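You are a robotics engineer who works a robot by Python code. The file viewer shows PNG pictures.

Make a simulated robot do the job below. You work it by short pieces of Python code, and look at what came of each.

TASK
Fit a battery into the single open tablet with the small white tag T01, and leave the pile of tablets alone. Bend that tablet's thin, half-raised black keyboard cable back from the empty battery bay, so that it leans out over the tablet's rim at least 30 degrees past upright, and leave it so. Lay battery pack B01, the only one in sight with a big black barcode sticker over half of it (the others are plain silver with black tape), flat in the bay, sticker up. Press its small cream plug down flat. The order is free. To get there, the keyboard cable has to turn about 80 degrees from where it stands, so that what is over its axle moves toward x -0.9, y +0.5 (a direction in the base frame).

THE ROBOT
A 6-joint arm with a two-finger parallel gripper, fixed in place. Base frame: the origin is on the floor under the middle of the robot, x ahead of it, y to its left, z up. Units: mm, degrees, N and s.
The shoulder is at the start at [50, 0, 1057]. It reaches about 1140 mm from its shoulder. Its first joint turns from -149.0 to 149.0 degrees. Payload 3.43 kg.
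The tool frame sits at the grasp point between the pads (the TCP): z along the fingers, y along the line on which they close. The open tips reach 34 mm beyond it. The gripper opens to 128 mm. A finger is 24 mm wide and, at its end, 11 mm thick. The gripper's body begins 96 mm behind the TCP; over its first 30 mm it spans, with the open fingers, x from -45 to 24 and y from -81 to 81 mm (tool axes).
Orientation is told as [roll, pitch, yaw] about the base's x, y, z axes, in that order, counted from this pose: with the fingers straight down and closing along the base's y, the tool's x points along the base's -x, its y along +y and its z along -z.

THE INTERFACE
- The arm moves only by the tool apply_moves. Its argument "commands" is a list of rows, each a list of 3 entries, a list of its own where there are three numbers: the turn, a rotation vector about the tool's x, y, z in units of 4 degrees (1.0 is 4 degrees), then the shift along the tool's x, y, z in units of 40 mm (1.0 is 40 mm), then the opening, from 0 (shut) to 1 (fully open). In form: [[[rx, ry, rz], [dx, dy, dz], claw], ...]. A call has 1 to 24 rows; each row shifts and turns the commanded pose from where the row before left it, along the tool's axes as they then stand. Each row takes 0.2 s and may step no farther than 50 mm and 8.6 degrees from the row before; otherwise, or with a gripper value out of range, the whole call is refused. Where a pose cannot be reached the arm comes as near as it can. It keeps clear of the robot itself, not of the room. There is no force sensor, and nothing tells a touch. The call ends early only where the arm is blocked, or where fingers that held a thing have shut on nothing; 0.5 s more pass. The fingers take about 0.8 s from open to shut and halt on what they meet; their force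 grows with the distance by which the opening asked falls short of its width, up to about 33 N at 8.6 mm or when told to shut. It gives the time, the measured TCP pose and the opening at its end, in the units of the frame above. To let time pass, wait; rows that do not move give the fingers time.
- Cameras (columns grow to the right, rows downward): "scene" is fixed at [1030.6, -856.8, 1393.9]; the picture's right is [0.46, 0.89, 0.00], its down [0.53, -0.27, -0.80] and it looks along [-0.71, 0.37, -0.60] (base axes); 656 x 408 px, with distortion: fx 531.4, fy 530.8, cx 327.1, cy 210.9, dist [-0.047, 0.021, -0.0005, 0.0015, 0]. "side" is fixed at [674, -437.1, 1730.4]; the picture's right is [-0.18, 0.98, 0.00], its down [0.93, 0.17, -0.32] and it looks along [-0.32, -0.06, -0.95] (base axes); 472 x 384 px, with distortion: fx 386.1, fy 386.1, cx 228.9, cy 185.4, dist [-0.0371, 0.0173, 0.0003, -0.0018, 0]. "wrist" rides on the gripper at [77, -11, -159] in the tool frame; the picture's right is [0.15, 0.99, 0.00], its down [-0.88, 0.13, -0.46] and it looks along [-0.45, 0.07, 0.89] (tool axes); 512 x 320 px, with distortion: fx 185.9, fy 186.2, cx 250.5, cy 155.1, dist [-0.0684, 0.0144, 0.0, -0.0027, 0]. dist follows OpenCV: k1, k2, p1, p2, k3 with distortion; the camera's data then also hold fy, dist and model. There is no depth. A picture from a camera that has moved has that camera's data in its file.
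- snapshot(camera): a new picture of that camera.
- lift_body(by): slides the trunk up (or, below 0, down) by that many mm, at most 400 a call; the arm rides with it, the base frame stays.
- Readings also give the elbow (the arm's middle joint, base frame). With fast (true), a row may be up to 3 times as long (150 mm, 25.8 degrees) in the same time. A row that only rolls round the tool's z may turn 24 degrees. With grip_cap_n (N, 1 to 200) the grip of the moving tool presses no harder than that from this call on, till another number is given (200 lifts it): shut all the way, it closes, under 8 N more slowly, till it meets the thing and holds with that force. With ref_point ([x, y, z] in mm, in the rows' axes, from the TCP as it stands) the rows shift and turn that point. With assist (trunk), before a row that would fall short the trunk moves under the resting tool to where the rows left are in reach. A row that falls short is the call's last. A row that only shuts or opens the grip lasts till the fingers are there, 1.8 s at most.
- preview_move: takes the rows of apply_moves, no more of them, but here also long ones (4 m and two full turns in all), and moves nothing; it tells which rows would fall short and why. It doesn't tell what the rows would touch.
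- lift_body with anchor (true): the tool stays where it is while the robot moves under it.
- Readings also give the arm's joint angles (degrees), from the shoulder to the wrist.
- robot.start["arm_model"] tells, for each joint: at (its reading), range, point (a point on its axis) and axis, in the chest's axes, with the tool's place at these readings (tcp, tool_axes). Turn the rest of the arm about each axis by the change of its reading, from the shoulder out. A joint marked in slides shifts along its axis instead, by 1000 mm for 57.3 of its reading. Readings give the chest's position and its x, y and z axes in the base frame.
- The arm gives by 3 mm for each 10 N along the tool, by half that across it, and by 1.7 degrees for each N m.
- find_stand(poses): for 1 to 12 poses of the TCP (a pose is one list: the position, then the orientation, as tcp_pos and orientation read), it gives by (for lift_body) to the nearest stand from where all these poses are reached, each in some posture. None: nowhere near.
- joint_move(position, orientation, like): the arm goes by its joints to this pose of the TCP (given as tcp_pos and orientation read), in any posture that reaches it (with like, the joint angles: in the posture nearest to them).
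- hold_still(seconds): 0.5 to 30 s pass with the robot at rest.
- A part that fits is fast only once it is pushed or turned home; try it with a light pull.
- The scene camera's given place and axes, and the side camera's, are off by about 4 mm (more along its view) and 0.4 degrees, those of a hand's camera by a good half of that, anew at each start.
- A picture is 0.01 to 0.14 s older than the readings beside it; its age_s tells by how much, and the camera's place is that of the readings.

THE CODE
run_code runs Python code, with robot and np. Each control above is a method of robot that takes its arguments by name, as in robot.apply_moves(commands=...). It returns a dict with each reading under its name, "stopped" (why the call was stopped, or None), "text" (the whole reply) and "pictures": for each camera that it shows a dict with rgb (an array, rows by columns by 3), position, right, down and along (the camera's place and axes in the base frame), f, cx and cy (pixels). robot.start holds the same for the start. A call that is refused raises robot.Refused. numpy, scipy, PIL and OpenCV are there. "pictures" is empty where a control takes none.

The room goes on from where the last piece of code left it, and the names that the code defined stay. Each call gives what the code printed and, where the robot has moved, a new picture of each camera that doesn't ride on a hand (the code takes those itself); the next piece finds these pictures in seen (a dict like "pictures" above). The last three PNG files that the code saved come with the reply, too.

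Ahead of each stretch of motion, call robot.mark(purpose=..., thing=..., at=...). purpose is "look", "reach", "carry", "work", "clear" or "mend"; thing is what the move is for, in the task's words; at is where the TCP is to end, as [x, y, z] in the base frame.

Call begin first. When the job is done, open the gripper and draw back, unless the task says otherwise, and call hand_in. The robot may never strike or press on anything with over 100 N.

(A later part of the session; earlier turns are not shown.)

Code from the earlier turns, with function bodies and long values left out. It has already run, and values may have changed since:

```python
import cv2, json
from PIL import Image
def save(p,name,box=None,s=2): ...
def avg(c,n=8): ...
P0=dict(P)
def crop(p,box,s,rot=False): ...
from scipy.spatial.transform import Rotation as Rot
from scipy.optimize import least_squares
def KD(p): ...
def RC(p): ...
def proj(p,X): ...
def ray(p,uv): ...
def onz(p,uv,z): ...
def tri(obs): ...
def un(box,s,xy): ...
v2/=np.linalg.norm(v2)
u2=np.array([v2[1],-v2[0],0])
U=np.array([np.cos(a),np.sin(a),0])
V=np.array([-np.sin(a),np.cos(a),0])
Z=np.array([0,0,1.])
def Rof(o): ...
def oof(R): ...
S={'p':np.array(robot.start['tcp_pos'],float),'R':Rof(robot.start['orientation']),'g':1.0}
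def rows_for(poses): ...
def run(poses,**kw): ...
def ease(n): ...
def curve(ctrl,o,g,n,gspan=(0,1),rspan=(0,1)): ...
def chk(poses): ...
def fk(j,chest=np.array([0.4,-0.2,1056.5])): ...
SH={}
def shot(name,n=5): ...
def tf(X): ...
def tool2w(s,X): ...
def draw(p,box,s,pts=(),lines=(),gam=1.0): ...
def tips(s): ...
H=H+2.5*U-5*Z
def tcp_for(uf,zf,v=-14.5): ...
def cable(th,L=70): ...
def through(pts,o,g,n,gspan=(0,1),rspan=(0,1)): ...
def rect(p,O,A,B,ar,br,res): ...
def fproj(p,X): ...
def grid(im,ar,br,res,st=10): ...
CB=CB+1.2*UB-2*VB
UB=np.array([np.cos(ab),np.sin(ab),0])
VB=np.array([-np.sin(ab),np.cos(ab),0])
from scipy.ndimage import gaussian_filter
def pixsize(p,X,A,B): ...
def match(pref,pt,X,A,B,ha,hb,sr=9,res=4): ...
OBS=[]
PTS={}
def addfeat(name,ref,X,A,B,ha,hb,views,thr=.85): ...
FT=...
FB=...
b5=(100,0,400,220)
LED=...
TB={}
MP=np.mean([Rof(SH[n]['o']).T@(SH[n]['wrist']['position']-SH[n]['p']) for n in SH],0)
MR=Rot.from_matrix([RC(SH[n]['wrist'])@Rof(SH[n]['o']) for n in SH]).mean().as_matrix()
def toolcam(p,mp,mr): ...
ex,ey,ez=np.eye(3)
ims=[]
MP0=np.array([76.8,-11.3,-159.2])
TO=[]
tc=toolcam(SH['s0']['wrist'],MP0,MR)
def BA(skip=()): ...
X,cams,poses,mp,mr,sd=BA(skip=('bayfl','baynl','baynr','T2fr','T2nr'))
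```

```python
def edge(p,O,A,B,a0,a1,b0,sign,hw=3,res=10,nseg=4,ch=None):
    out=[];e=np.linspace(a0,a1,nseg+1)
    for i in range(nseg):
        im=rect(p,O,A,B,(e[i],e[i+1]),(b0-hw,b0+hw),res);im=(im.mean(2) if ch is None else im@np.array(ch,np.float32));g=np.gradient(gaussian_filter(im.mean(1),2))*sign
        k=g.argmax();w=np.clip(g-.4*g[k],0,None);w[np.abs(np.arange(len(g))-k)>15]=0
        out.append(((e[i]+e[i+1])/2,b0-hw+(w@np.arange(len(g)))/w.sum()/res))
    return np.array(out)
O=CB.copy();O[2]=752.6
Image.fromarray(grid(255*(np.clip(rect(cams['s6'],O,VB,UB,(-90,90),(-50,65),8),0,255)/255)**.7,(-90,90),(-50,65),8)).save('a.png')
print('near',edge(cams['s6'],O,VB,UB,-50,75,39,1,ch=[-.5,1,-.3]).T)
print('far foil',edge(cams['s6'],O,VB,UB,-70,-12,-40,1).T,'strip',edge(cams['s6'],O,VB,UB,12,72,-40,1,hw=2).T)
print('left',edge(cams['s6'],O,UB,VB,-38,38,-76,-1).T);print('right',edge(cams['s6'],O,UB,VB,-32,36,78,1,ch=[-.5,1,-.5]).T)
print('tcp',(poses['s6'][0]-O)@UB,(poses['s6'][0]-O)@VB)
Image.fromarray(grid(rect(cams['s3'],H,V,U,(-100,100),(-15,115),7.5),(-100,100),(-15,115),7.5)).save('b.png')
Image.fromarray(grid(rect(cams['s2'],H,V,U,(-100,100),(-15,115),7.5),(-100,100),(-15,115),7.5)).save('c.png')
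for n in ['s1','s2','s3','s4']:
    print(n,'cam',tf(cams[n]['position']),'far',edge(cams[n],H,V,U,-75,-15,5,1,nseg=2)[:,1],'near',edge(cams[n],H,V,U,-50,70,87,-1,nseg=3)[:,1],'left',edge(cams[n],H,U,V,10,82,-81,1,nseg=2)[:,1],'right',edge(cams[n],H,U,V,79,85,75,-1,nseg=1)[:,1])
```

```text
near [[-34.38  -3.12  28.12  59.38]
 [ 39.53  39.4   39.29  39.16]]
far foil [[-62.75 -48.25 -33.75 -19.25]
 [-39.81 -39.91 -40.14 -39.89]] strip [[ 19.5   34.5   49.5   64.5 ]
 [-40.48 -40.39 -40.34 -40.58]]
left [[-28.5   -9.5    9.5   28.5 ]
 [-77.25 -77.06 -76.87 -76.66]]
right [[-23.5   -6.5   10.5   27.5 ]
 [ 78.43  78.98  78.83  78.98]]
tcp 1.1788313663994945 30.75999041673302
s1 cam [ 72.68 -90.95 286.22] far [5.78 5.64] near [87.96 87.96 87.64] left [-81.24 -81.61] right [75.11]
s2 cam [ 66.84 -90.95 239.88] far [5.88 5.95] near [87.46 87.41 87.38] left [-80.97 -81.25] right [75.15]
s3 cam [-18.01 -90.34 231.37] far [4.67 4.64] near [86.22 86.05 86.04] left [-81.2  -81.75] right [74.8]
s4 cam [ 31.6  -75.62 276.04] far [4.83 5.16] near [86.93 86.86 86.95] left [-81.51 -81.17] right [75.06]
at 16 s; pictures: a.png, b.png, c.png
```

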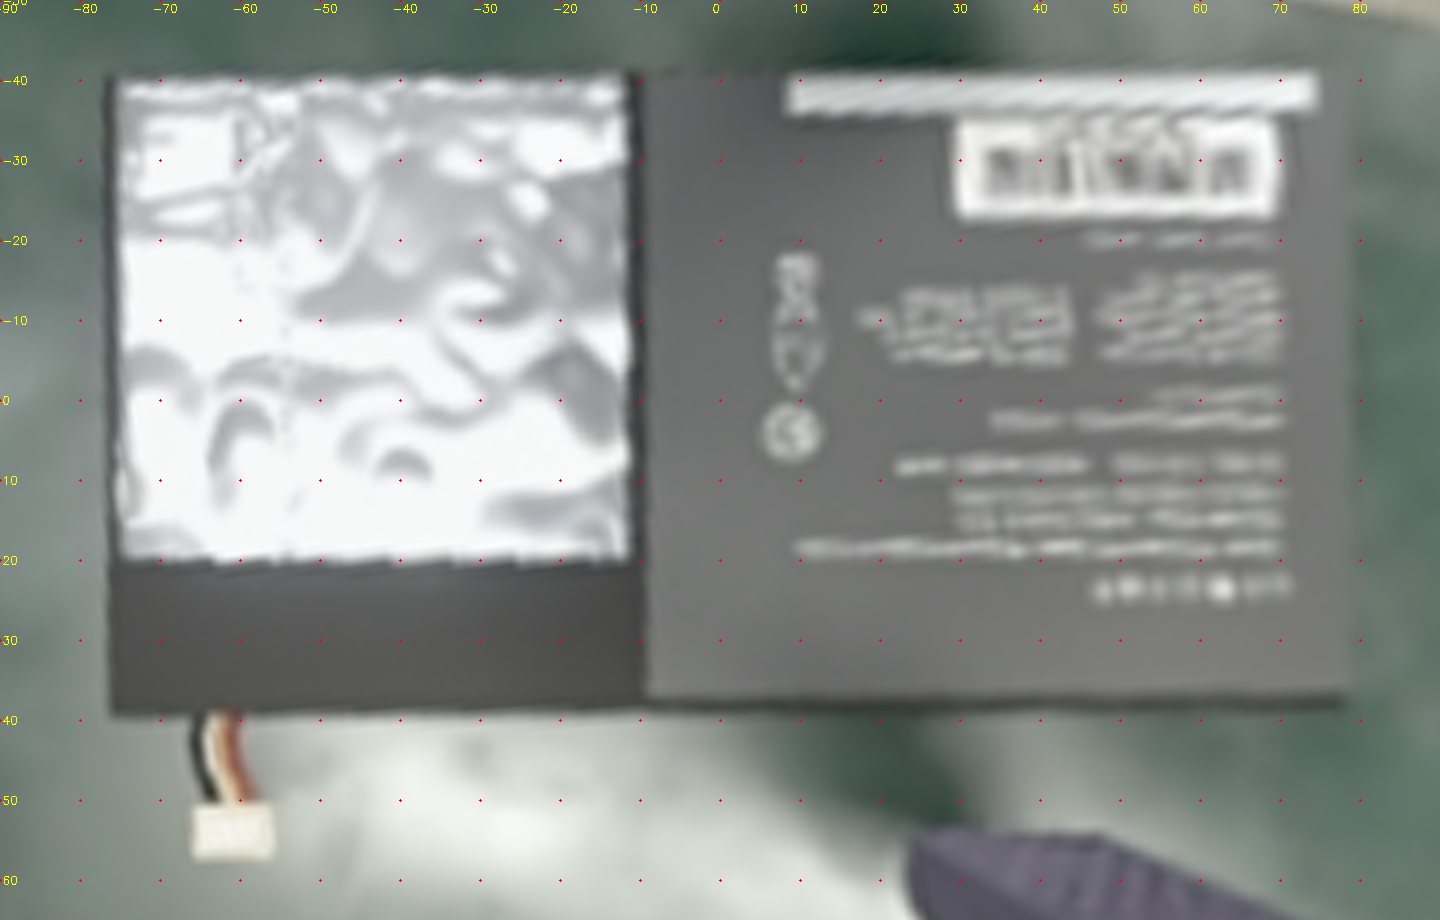

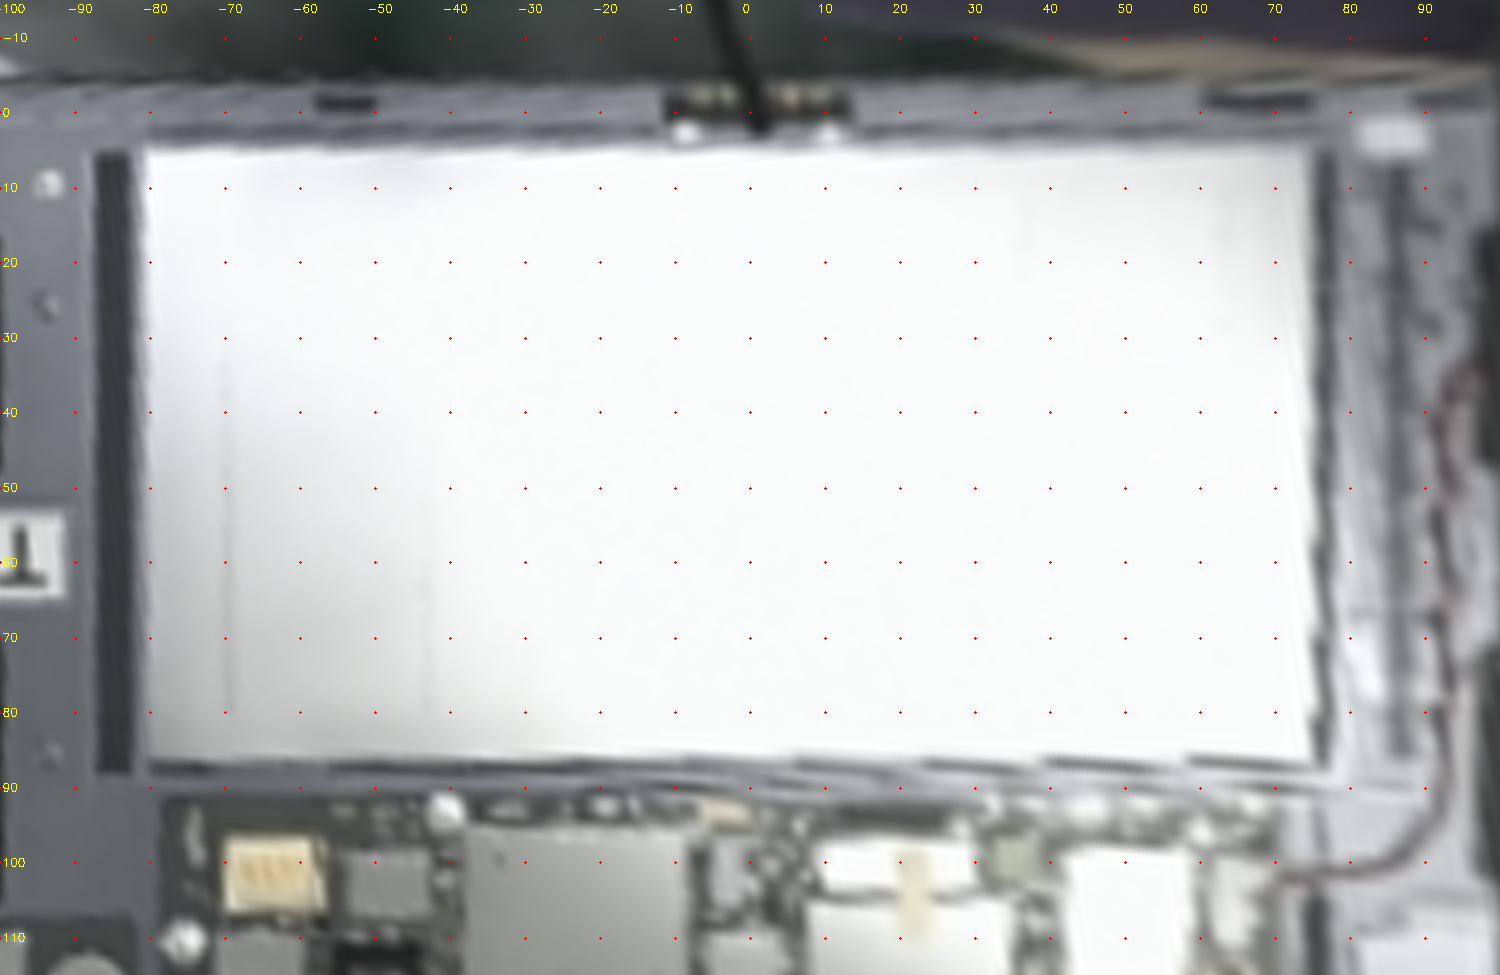

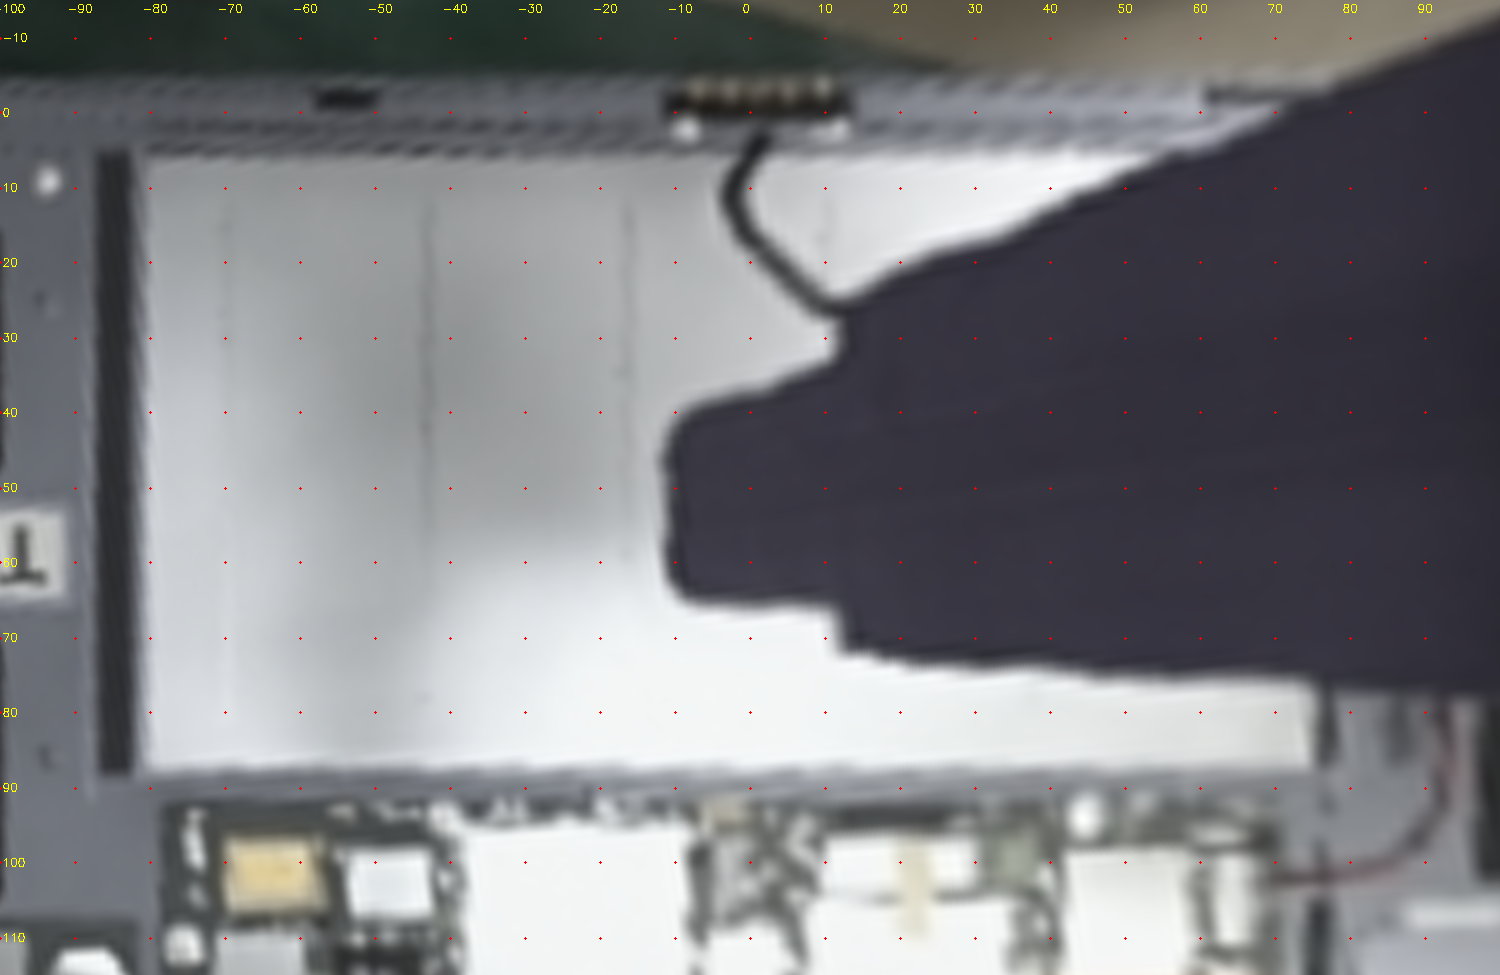

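```python
q=S['p']-1.5*UB-0.3*VB;q[2]=783.9
ps=curve([q+4*Z,q],[0,0,56.85],90/128,4)
ps+=[(q,ps[-1][1],90/128),(q,ps[-1][1],68/128)]
r=run(ps,grip_cap_n=28)
s=shot('s7')
tc=toolcam(s['wrist'],mp,mr)
Image.fromarray(grid(255*(np.clip(rect(tc,31.5*ez,-ex,-ey,(-120,60),(-60,70),8),0,255)/255)**.7,(-120,60),(-60,70),8)).save('a.png')
Image.fromarray(draw(s['scene'],(415,290,550,390),10,gam=.6)).save('c.png')
```

```text
cmd [ 679.71 -386.13  783.9 ] [ 0.    0.   56.85] | got [682.0, -385.7, 785.3] [0.2, -0.1, 57.1] 80.5 t 17.2 stopped None
at 17 s; pictures: scene, side, a.png, c.png
```

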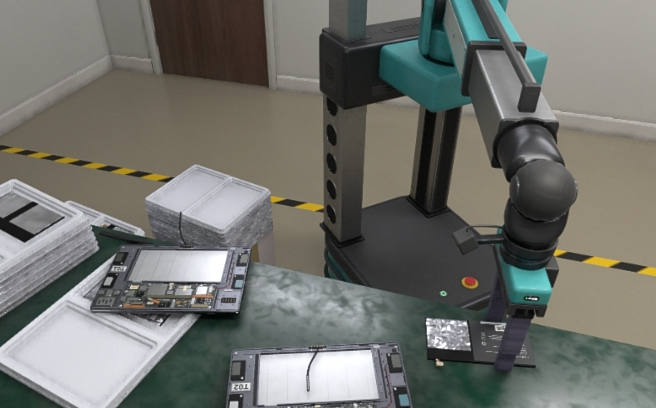

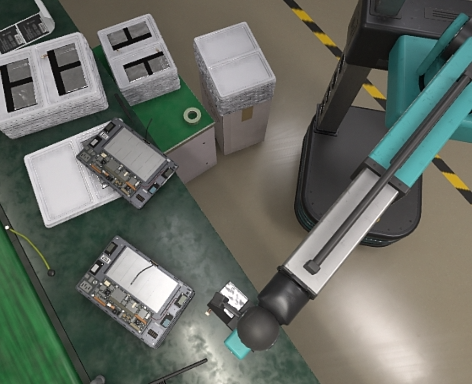

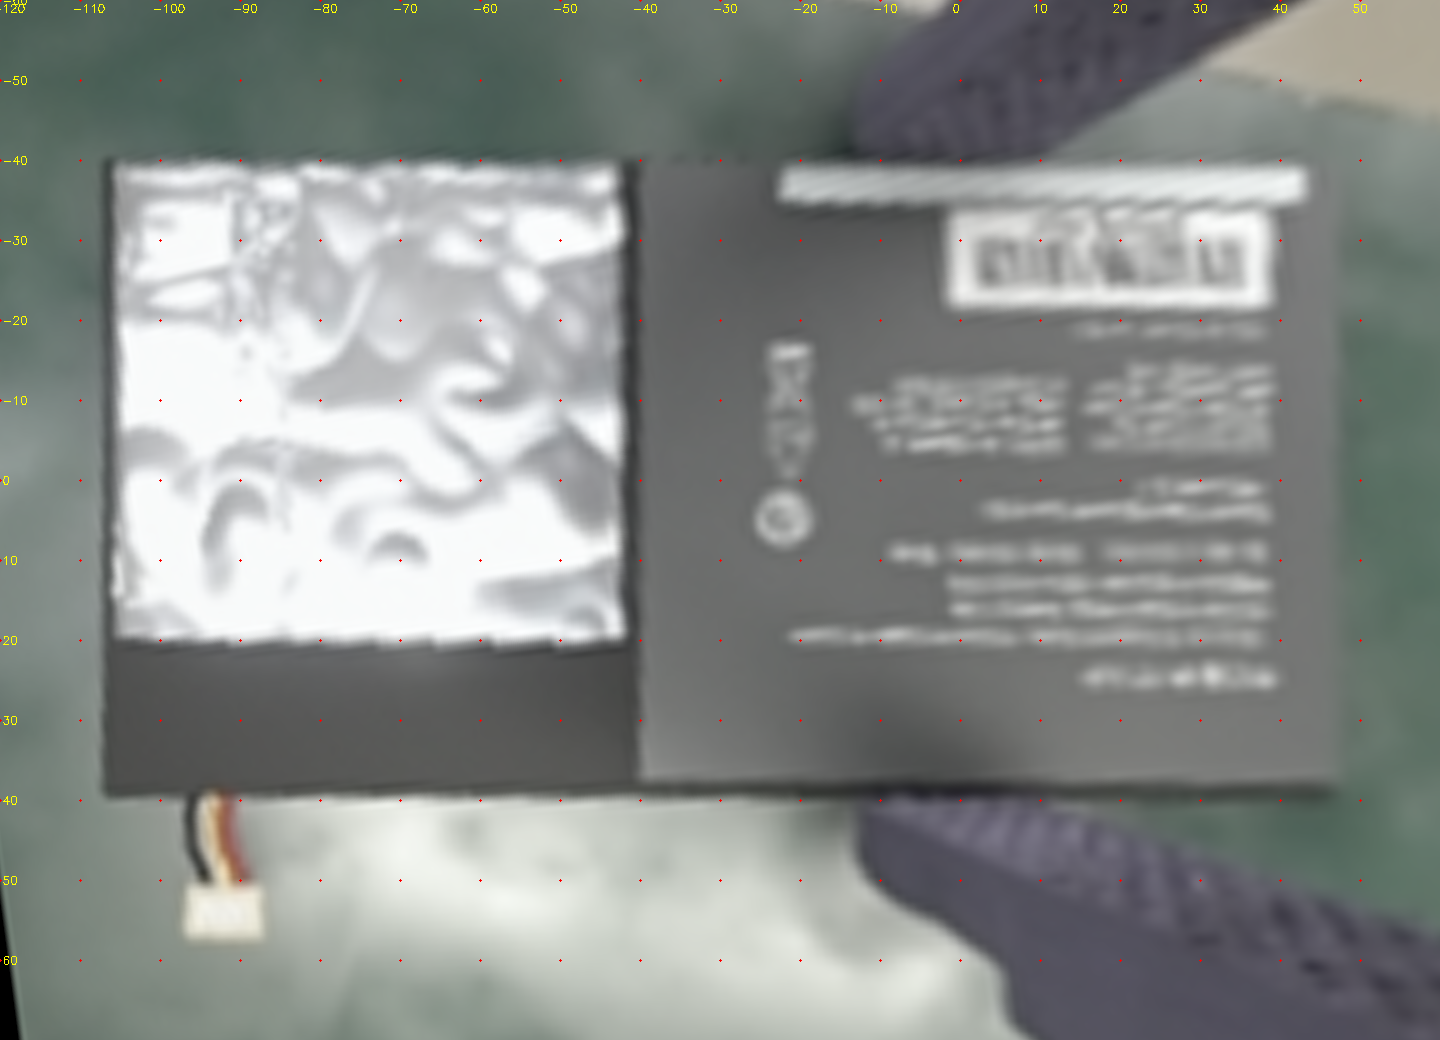

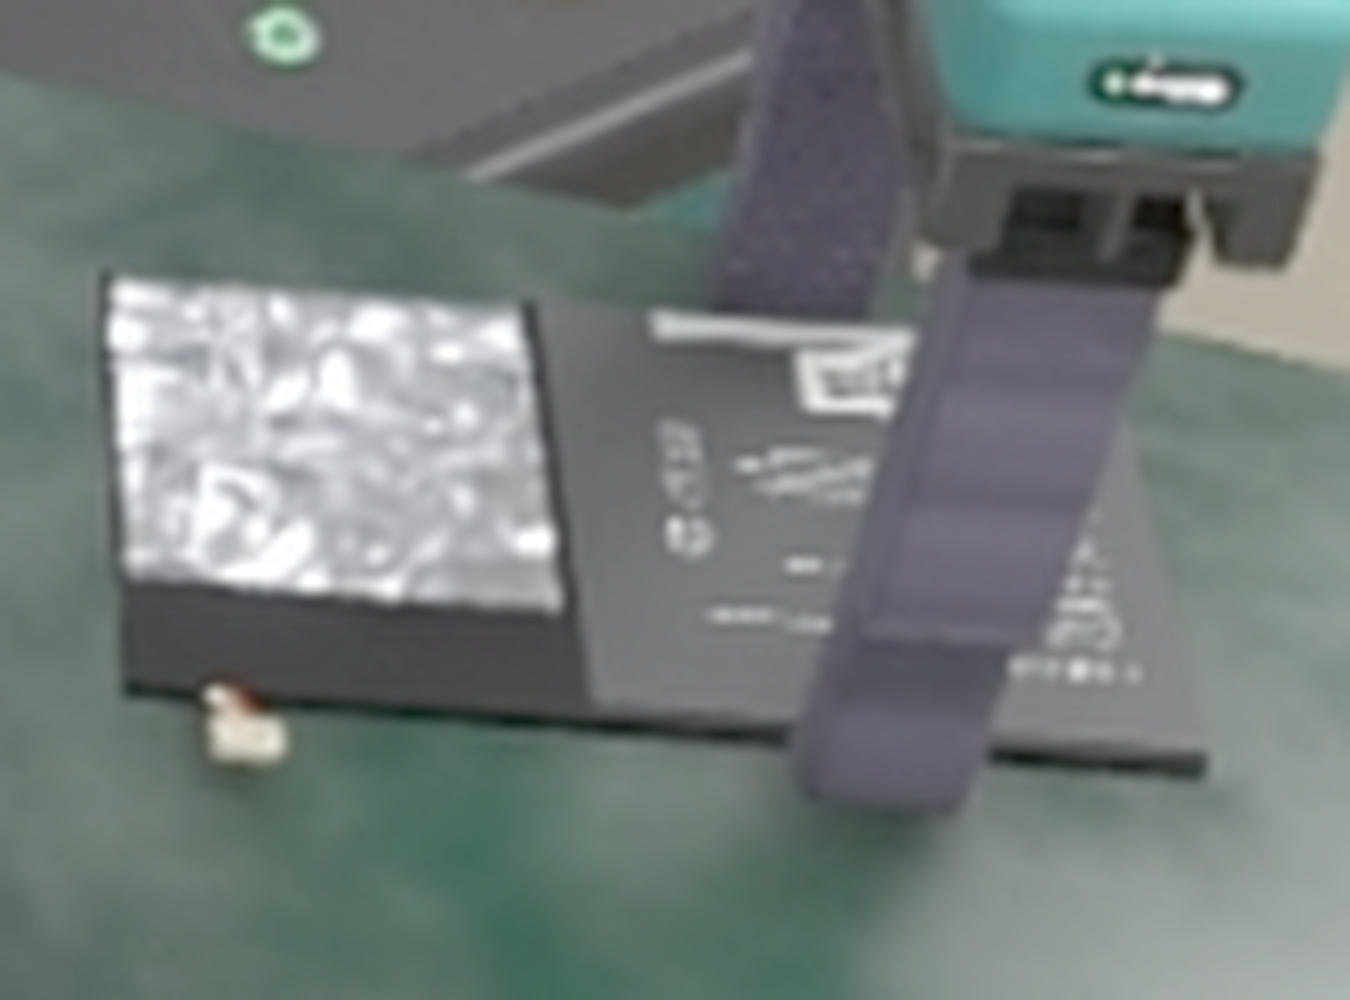

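```python
PL=H+46.2*U+(-1.85+30.2)*V+Z*35
robot.mark(purpose='carry',thing='battery pack B01',at=[float(x) for x in PL])
d=PL-S['p'];d[2]=0;d/=np.linalg.norm(d)
q=S['p']+30*Z+8*d
ps=curve([S['p']+20*Z,q],[0,0,56.85],68/128,6)
r=run(ps)
s=shot('s8')
tc=toolcam(s['wrist'],mp,mr)
Image.fromarray(grid(255*(np.clip(rect(tc,31.5*ez,-ex,-ey,(-120,60),(-60,70),8),0,255)/255)**.7,(-120,60),(-60,70),8)).save('a.png')
Image.fromarray(draw(s['scene'],(415,275,550,375),10,gam=.6)).save('c.png')
def batedges(n,z=32):
    tc=toolcam(SH[n]['wrist'],mp,mr);O=z*ez
    print(n,'foil near',edge(tc,O,-ex,-ey,-100,-46,20.3,-1,nseg=2)[:,1],'foil far',edge(tc,O,-ex,-ey,-100,-46,-39.3,1,nseg=2)[:,1],'strip',edge(tc,O,-ex,-ey,-20,40,-39.3,1,hw=2,nseg=2)[:,1],'foil left',edge(tc,O,-ey,-ex,-35,16,-105.3,1,hw=1.5,nseg=2)[:,1],'stick',edge(tc,O,-ey,-ex,-35,35,-40,1,hw=1.5,nseg=2)[:,1],'bar r',edge(tc,O,-ey,-ex,-32,-23,38.7,-1,hw=2,nseg=1)[:,1])
batedges('s7');batedges('s8')
```

```text
cmd [ 674.04 -391.77  813.9 ] [ 0.    0.   56.85] | got [674.7, -391.8, 814.7] [0.0, 0.0, 57.0] 80.3 t 18.9 stopped None
s7 foil near [19.97 20.06] foil far [-39.35 -39.38] strip [-39.14 -39.04] foil left [-105.45 -105.66] stick [-39.96 -39.93] bar r [38.88]
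s8 foil near [19.95 20.04] foil far [-39.54 -39.5 ] strip [-39.12 -38.93] foil left [-105.46 -105.64] stick [-39.96 -39.94] bar r [38.88]
at 19 s; pictures: scene, side, a.png, c.png
```

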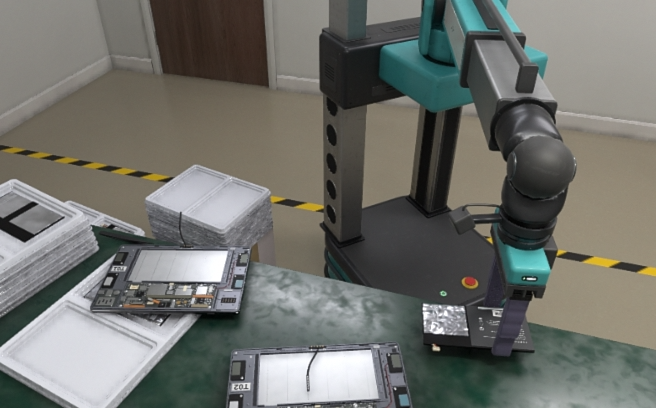

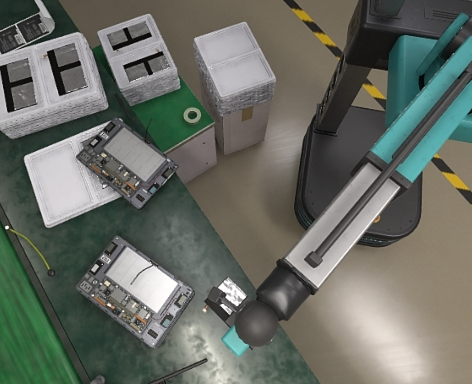

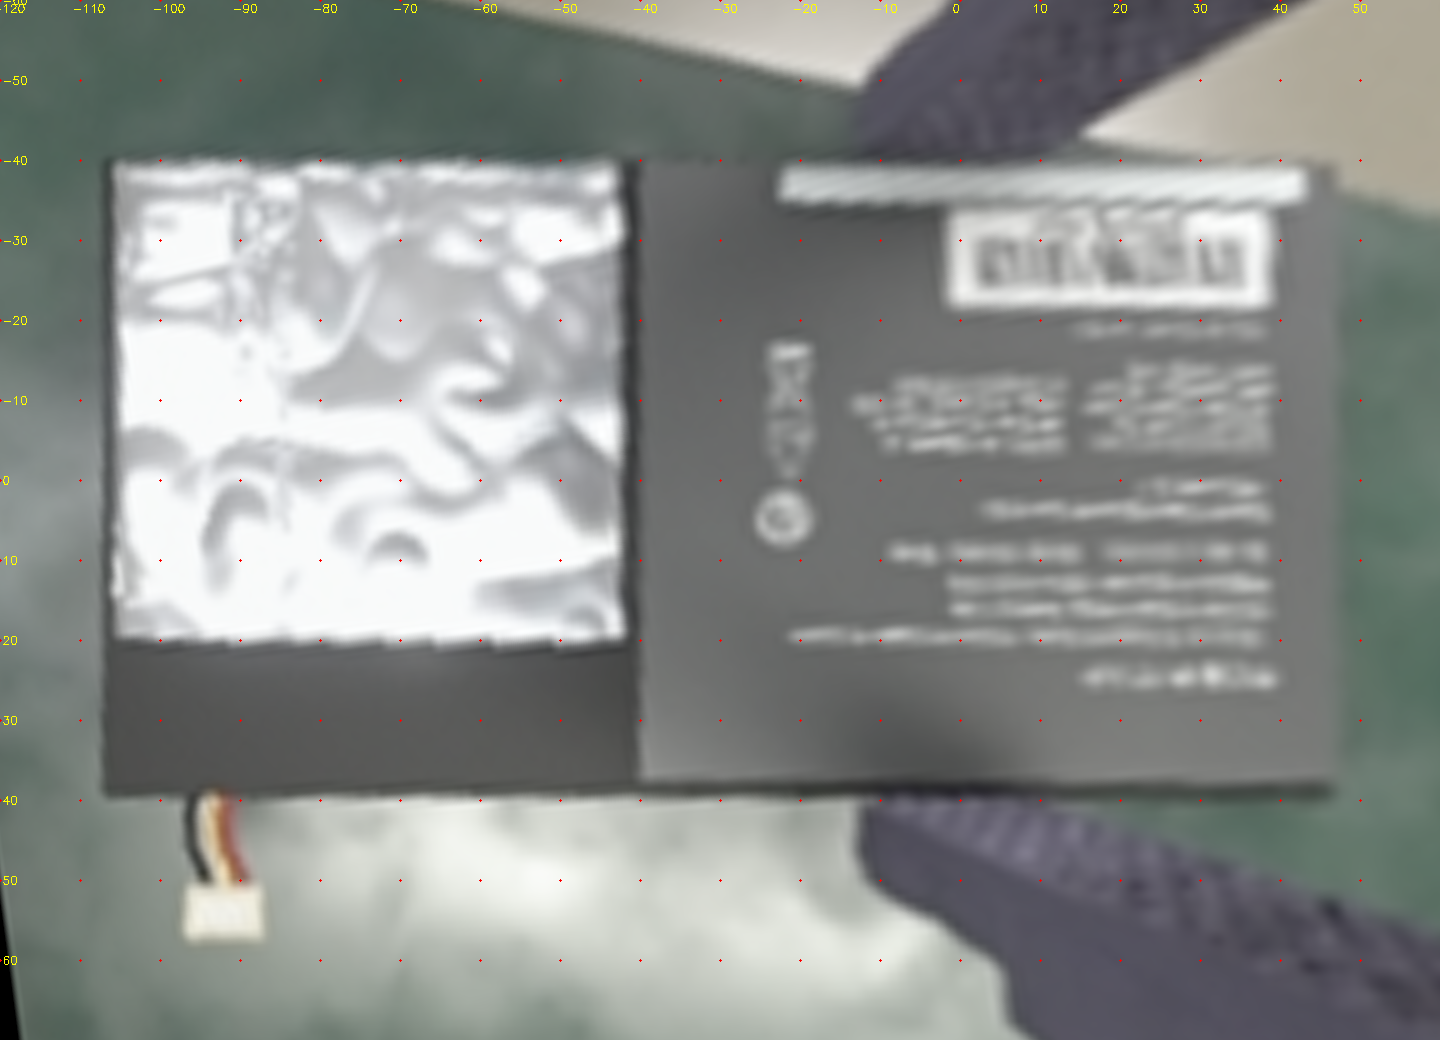

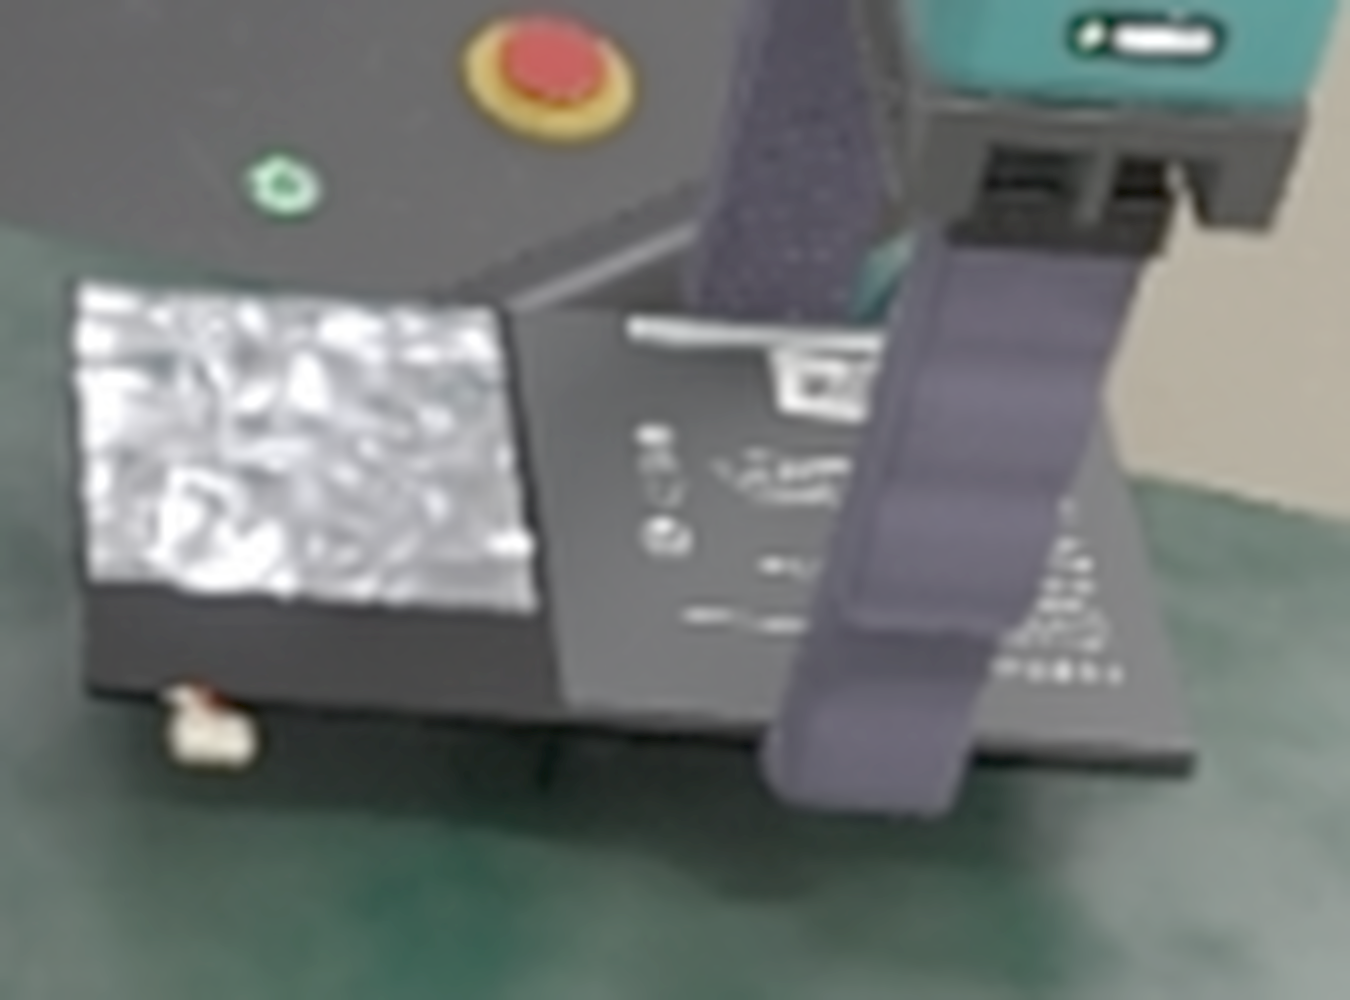

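```python
q=PL-np.array([.9,.05,.4])+9*Z
ps=curve([S['p']+70*Z+25*d,(S['p']+q)/2+55*Z,q+65*Z-15*d,q],[0,0,62.05],68/128,22);chk(ps)
print(np.array([[(p[0]-S['p'])@d,p[0][2]-35] for p in ps]).T)
r=run(ps)
s=shot('s9')
tc=toolcam(s['wrist'],mp,mr)
Image.fromarray(grid(255*(np.clip(rect(tc,32*ez,-ex,-ey,(-130,70),(-65,85),7.5),0,255)/255)**.8,(-130,70),(-65,85),7.5)).save('a.png')
Image.fromarray(draw(s['scene'],(80,200,260,325),8,gam=.7)).save('c.png')
batedges('s9')
```

```text
22 max step 40.649439092806304 0.39957806611011826
every row is in reach
[[  3.24   8.68  17.42  30.52  48.61  71.93 100.3  133.22 169.87 209.16 249.81 290.44 329.68 366.26 399.11 427.42 450.71 468.85 482.05 490.87 496.15
  498.82]
 [785.58 792.47 799.7  806.93 813.66 819.51 824.26 827.79 830.1  831.2  831.16 830.01 827.81 824.58 820.37 815.24 809.29 802.68 795.65 788.51 781.52
  774.6 ]]
cmd [ 320.11 -743.28  809.6 ] [ 0.    0.   62.05] | got [321.2, -742.8, 810.4] [-0.1, 0.2, 62.0] 80.3 t 23.7 stopped None
s9 foil near [19.93 20.02] foil far [-39.67 -39.78] strip [-39.1  -38.93] foil left [-105.79 -105.79] stick [-40.   -39.96] bar r [38.87]
at 24 s; pictures: scene, side, a.png, c.png
```

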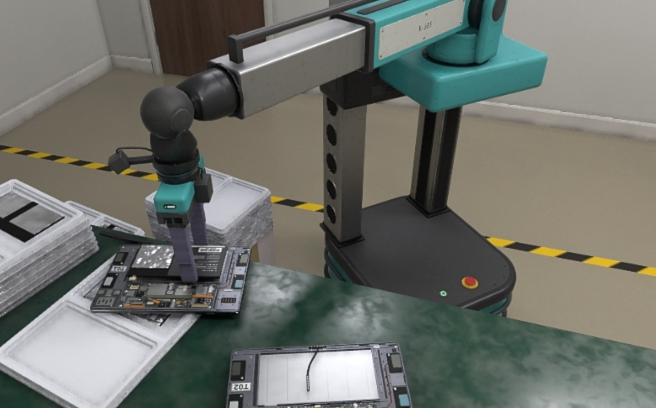

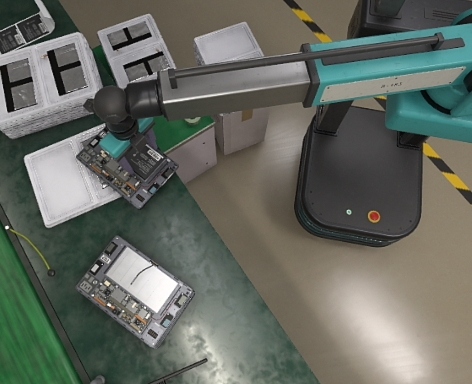

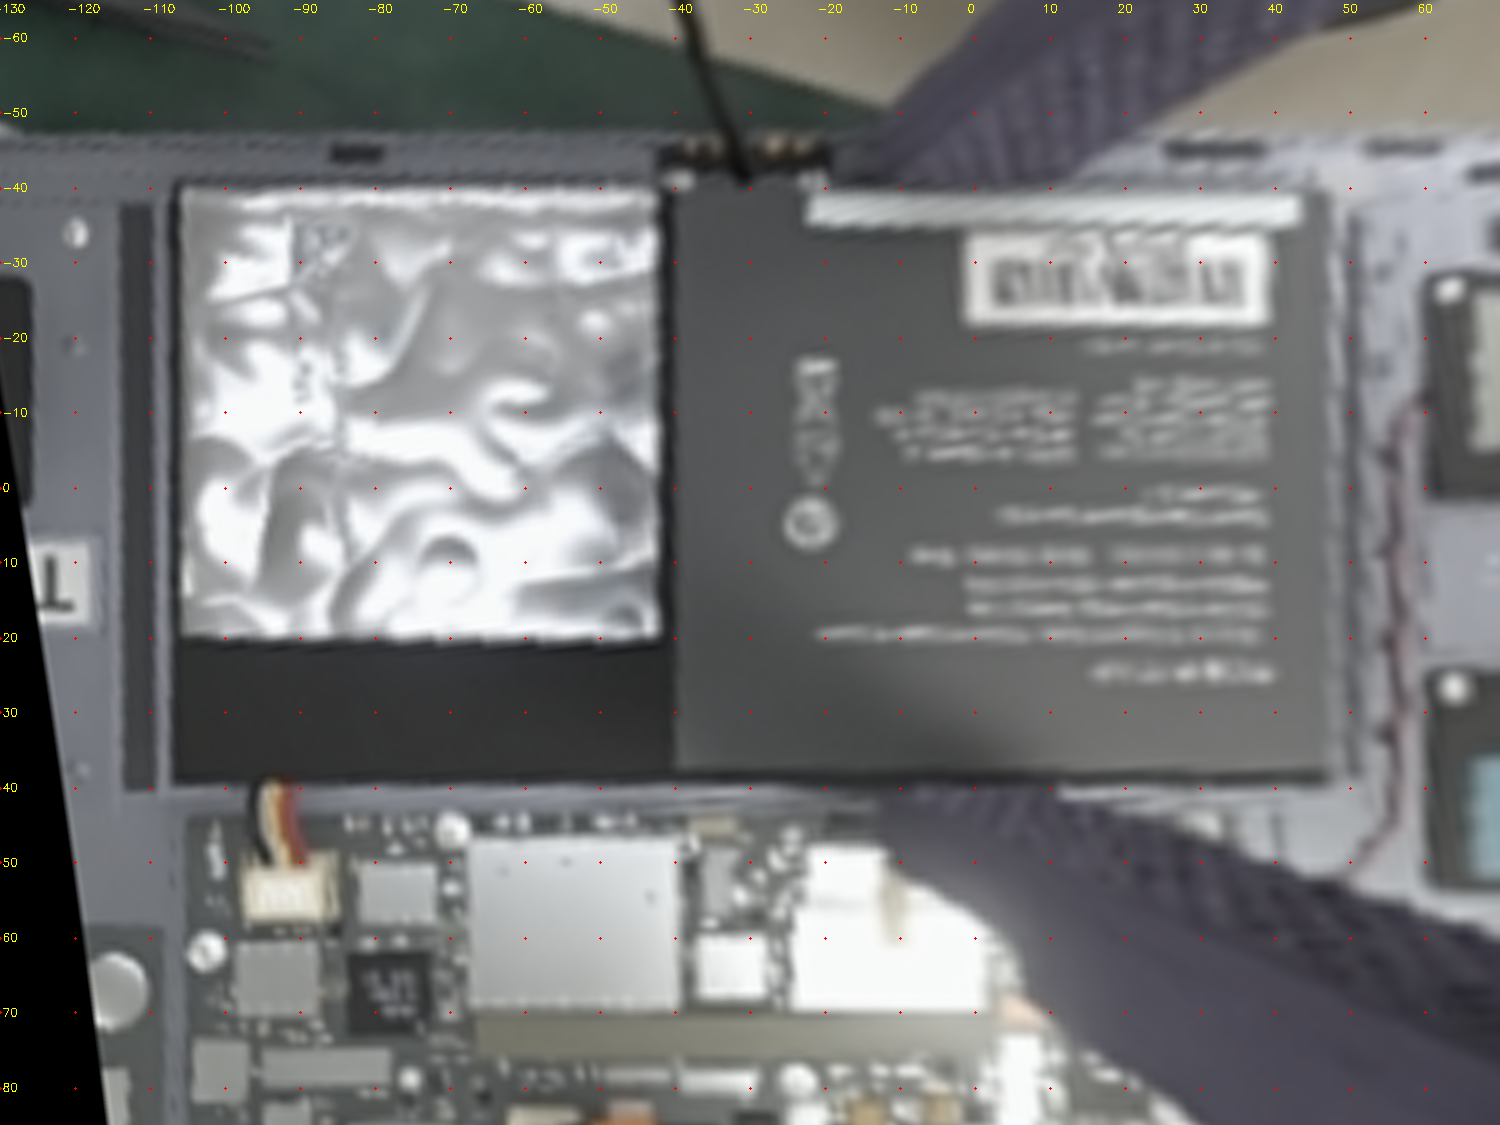

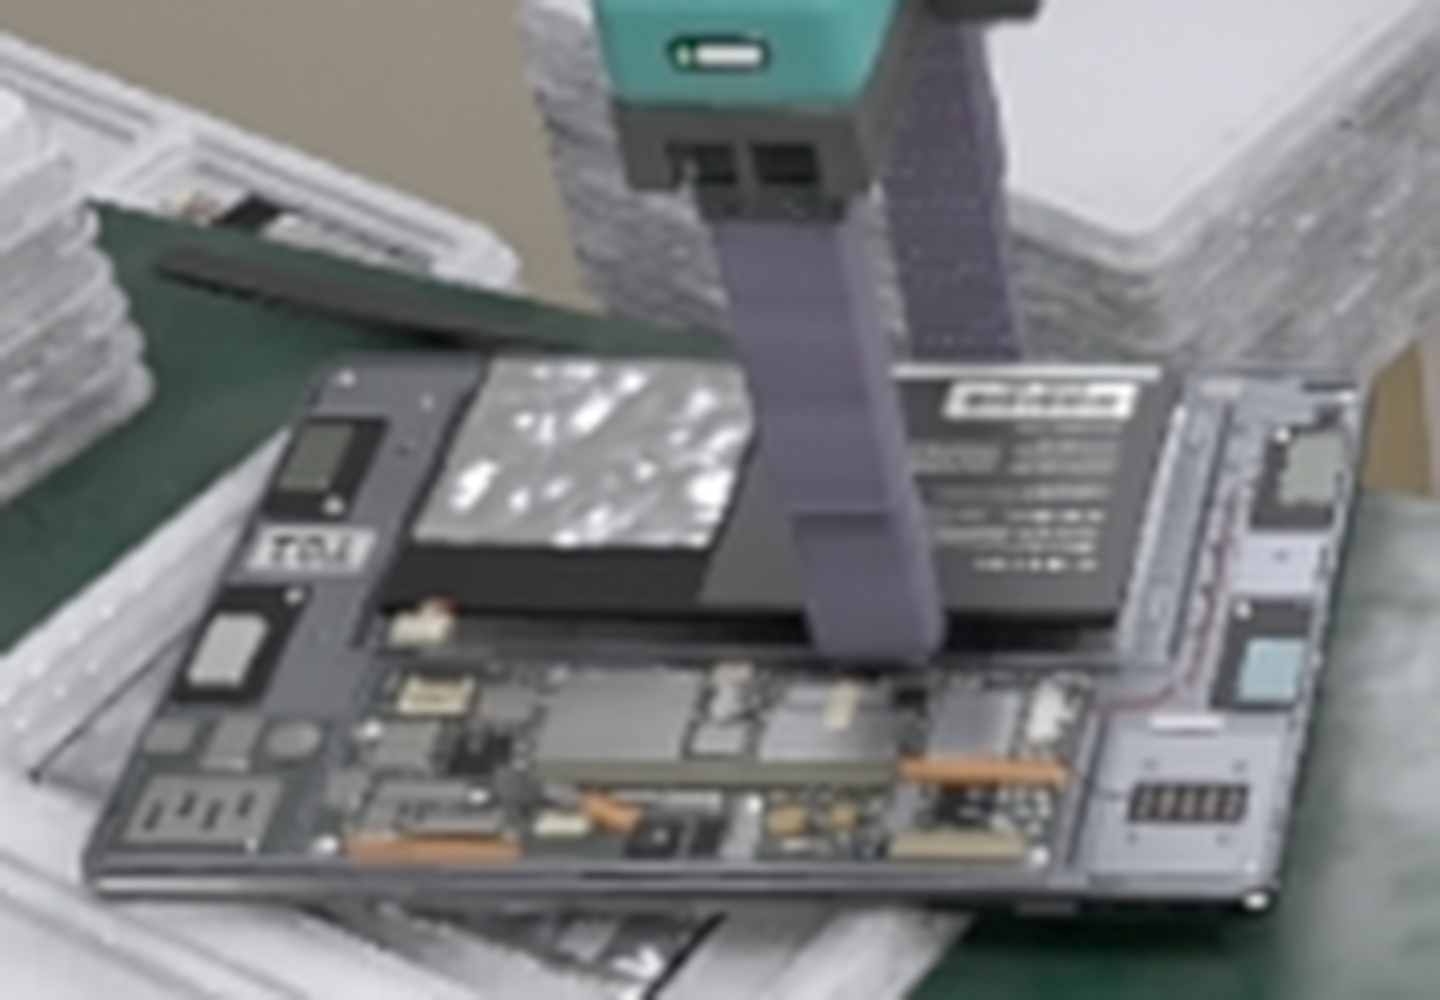

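```python
REF={n:cams[n] for n in ['s2','s3','s4']}
LF=[('s3',-93.4,9.4,.4,4,5),('s4',-93.4,9.4,.4,4,5),('s3',-54,-1.5,1,7,3),('s2',-54,-1.5,1,7,3),('s3',67,-1.5,1,9,3),('s4',100.2,74.3,1.1,6,6),('s3',-77,110.5,-1,5,5),('s2',-77,110.5,-1,5,5),('s3',-49.5,117,-.8,8,8),('s2',-74,143.2,-1.3,5,5),('s2',-51.6,143,-.2,19,5),('s3',-47.5,102.5,-.5,7,6),('s2',-87,87,0,3.5,4),('s2',-87,6,0,3.5,4),('s3',7.5,128.5,-1,5,5),('s3',-46.5,129,-1,4,4),('s4',92,129,.7,9,9),('s3',67.5,142,-1.3,5,5)]
def locate(n,verbose=True):
    s=SH[n];p=s['cp']+np.array([.9,.1,.4]);R=s['cR'];cam=toolcam(s['wrist'],p+R@mp,mr@R.T);A=[];B=[]
    for ref,v,u,z,ha,hb in LF:
        Xf=H+v*V+u*U+z*Z;uv,sc,dd=match(REF[ref],cam,Xf,V,U,ha,hb,sr=4)
        if sc>.8:
            A.append(Xf);B.append(uv)
            if verbose: print(ref,v,u,'%.2f (%.2f,%.2f)'%(sc,*dd))
    A=np.array(A);B=np.array(B)
    def mk(x): R2=Rot.from_rotvec(x[3:],degrees=True).as_matrix()@R;return toolcam(s['wrist'],p+x[:3]+R2@mp,mr@R2.T),p+x[:3],R2
    sol=least_squares(lambda x:np.r_[((fproj(mk(x)[0],A)-B)/.2).ravel(),x[:3]/2,x[3:5]/.08,x[5]/.5],np.zeros(6),loss='soft_l1',f_scale=1.5)
    cam,p2,R2=mk(sol.x);print(n,len(A),'rms px',np.sqrt(np.mean((fproj(cam,A)-B)**2)),'tcp (u,v,z)',tf(p2),'ori',oof(R2),'real-cmd',p2-s['cp'])
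    return cam,p2,R2
cam9,p9,R9=locate('s9')
tc=toolcam(SH['s8']['wrist'],mp,mr);O=32.3*ez
print('near',edge(tc,O,-ex,-ey,-85,-20,39.7,1,nseg=3)[:,1],edge(tc,O,-ex,-ey,20,44,39.7,1,nseg=1)[:,1],'left',edge(tc,O,-ey,-ex,-38,38,-107.3,-1)[:,1],'right',edge(tc,O,-ey,-ex,-30,36,47,1,ch=[-.5,1,-.5])[:,1])
BC=np.array([[107.6,40,32.3],[107.6,-40,32.3],[-47.8,-40,32.3],[-47.8,40,32.3]])
for c in BC: print(tf(p9+R9@c))
im=grid(rect(cam9,H,V,U,(-100,100),(-15,115),7.5),(-100,100),(-15,115),7.5)
cv2.rectangle(im,(int((-81.4+100)*7.5),int((4.7+15)*7.5)),(int((77.7+100)*7.5),int((87.6+15)*7.5)),(0,255,0),1)
Image.fromarray(im).save('a.png')
```

```text
s3 -93.4 9.4 0.97 (-0.60,0.31)
s4 -93.4 9.4 0.99 (-0.48,0.27)
s3 -54 -1.5 0.85 (-0.55,-0.38)
s2 -54 -1.5 0.97 (-0.50,0.04)
s3 67 -1.5 0.88 (-1.04,-0.59)
s4 100.2 74.3 0.96 (0.05,-0.49)
s3 -77 110.5 0.98 (-0.31,0.42)
s2 -77 110.5 0.96 (-0.22,0.15)
s3 -49.5 117 0.96 (-0.24,0.17)
s2 -74 143.2 0.97 (-0.47,0.22)
s2 -51.6 143 0.91 (-0.24,0.01)
s3 -47.5 102.5 0.97 (-0.43,-0.03)
s2 -87 87 1.00 (-0.54,0.15)
s2 -87 6 1.00 (-0.78,0.08)
s3 7.5 128.5 0.88 (-0.16,0.27)
s3 -46.5 129 0.97 (-0.46,-0.02)
s9 16 rms px 0.16551523410428637 tcp (u,v,z) [46.38 28.92 43.78] ori [ 0.03  0.02 61.89] real-cmd [1.33 0.47 0.18]
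near [39.8  39.86 39.88] [40.3] left [-107.49 -107.38 -107.48 -107.42] right [47.58 47.81 47.67 48.08]
[  6.16 -78.62  11.53]
[ 86.16 -78.77  11.49]
[86.46 76.63 11.44]
[ 6.46 76.78 11.48]
at 24 s; pictures: a.png
```

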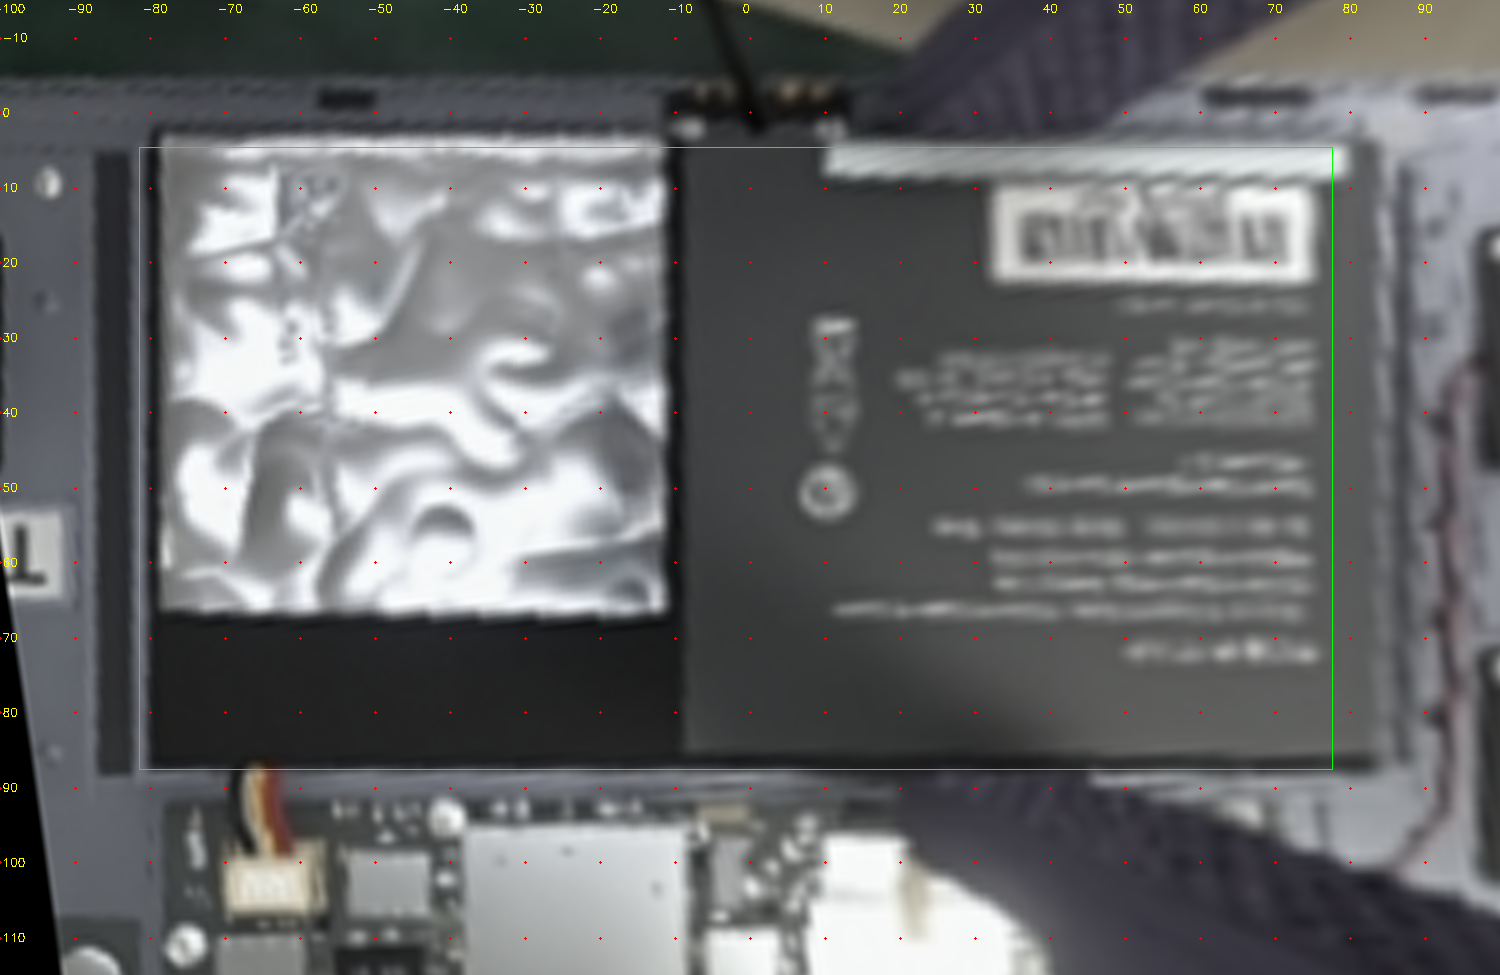

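```python
q=S['p']-0.85*V-0.15*U-9.0*Z
ps=curve([q+3*Z,q],[0,0,62.18],68/128,5)
r=run(ps)
s=shot('s10')
cam10,p10,R10=locate('s10',False)
for c in BC: print(tf(p10+R10@c))
batedges('s10')
def bayview(cam,name):
    im=grid(255*(np.clip(rect(cam,H,V,U,(-100,100),(-15,115),7.5),0,255)/255)**.75,(-100,100),(-15,115),7.5)
    for v in(-81.4,77.7):
        for u in(4.7,87.6): cv2.drawMarker(im,(int((v+100)*7.5),int((u+15)*7.5)),(0,255,0),cv2.MARKER_CROSS,30,1)
    Image.fromarray(im).save(name)
bayview(cam10,'a.png')
Image.fromarray(draw(s['scene'],(80,200,260,325),8,gam=.7)).save('c.png')
```

```text
cmd [ 319.58 -743.96  800.6 ] [ 0.    0.   62.18] | got [320.7, -741.8, 805.0] [0.0, -0.2, 62.2] 80.3 t 24.8 stopped None
s10 16 rms px 0.21470145456104553 tcp (u,v,z) [46.34 28.88 37.09] ori [ 0.05 -0.1  62.34] real-cmd [1.8  1.13 2.49]
[  6.95 -78.9    4.64]
[ 86.95 -78.43   4.57]
[86.03 76.97  4.84]
[ 6.03 76.49  4.91]
s10 foil near [19.91 20.01] foil far [-39.41 -39.44] strip [-39.09 -38.67] foil left [-105.58 -105.58] stick [-40.04 -40.  ] bar r [39.03]
at 25 s; pictures: scene, side, a.png, c.png
```

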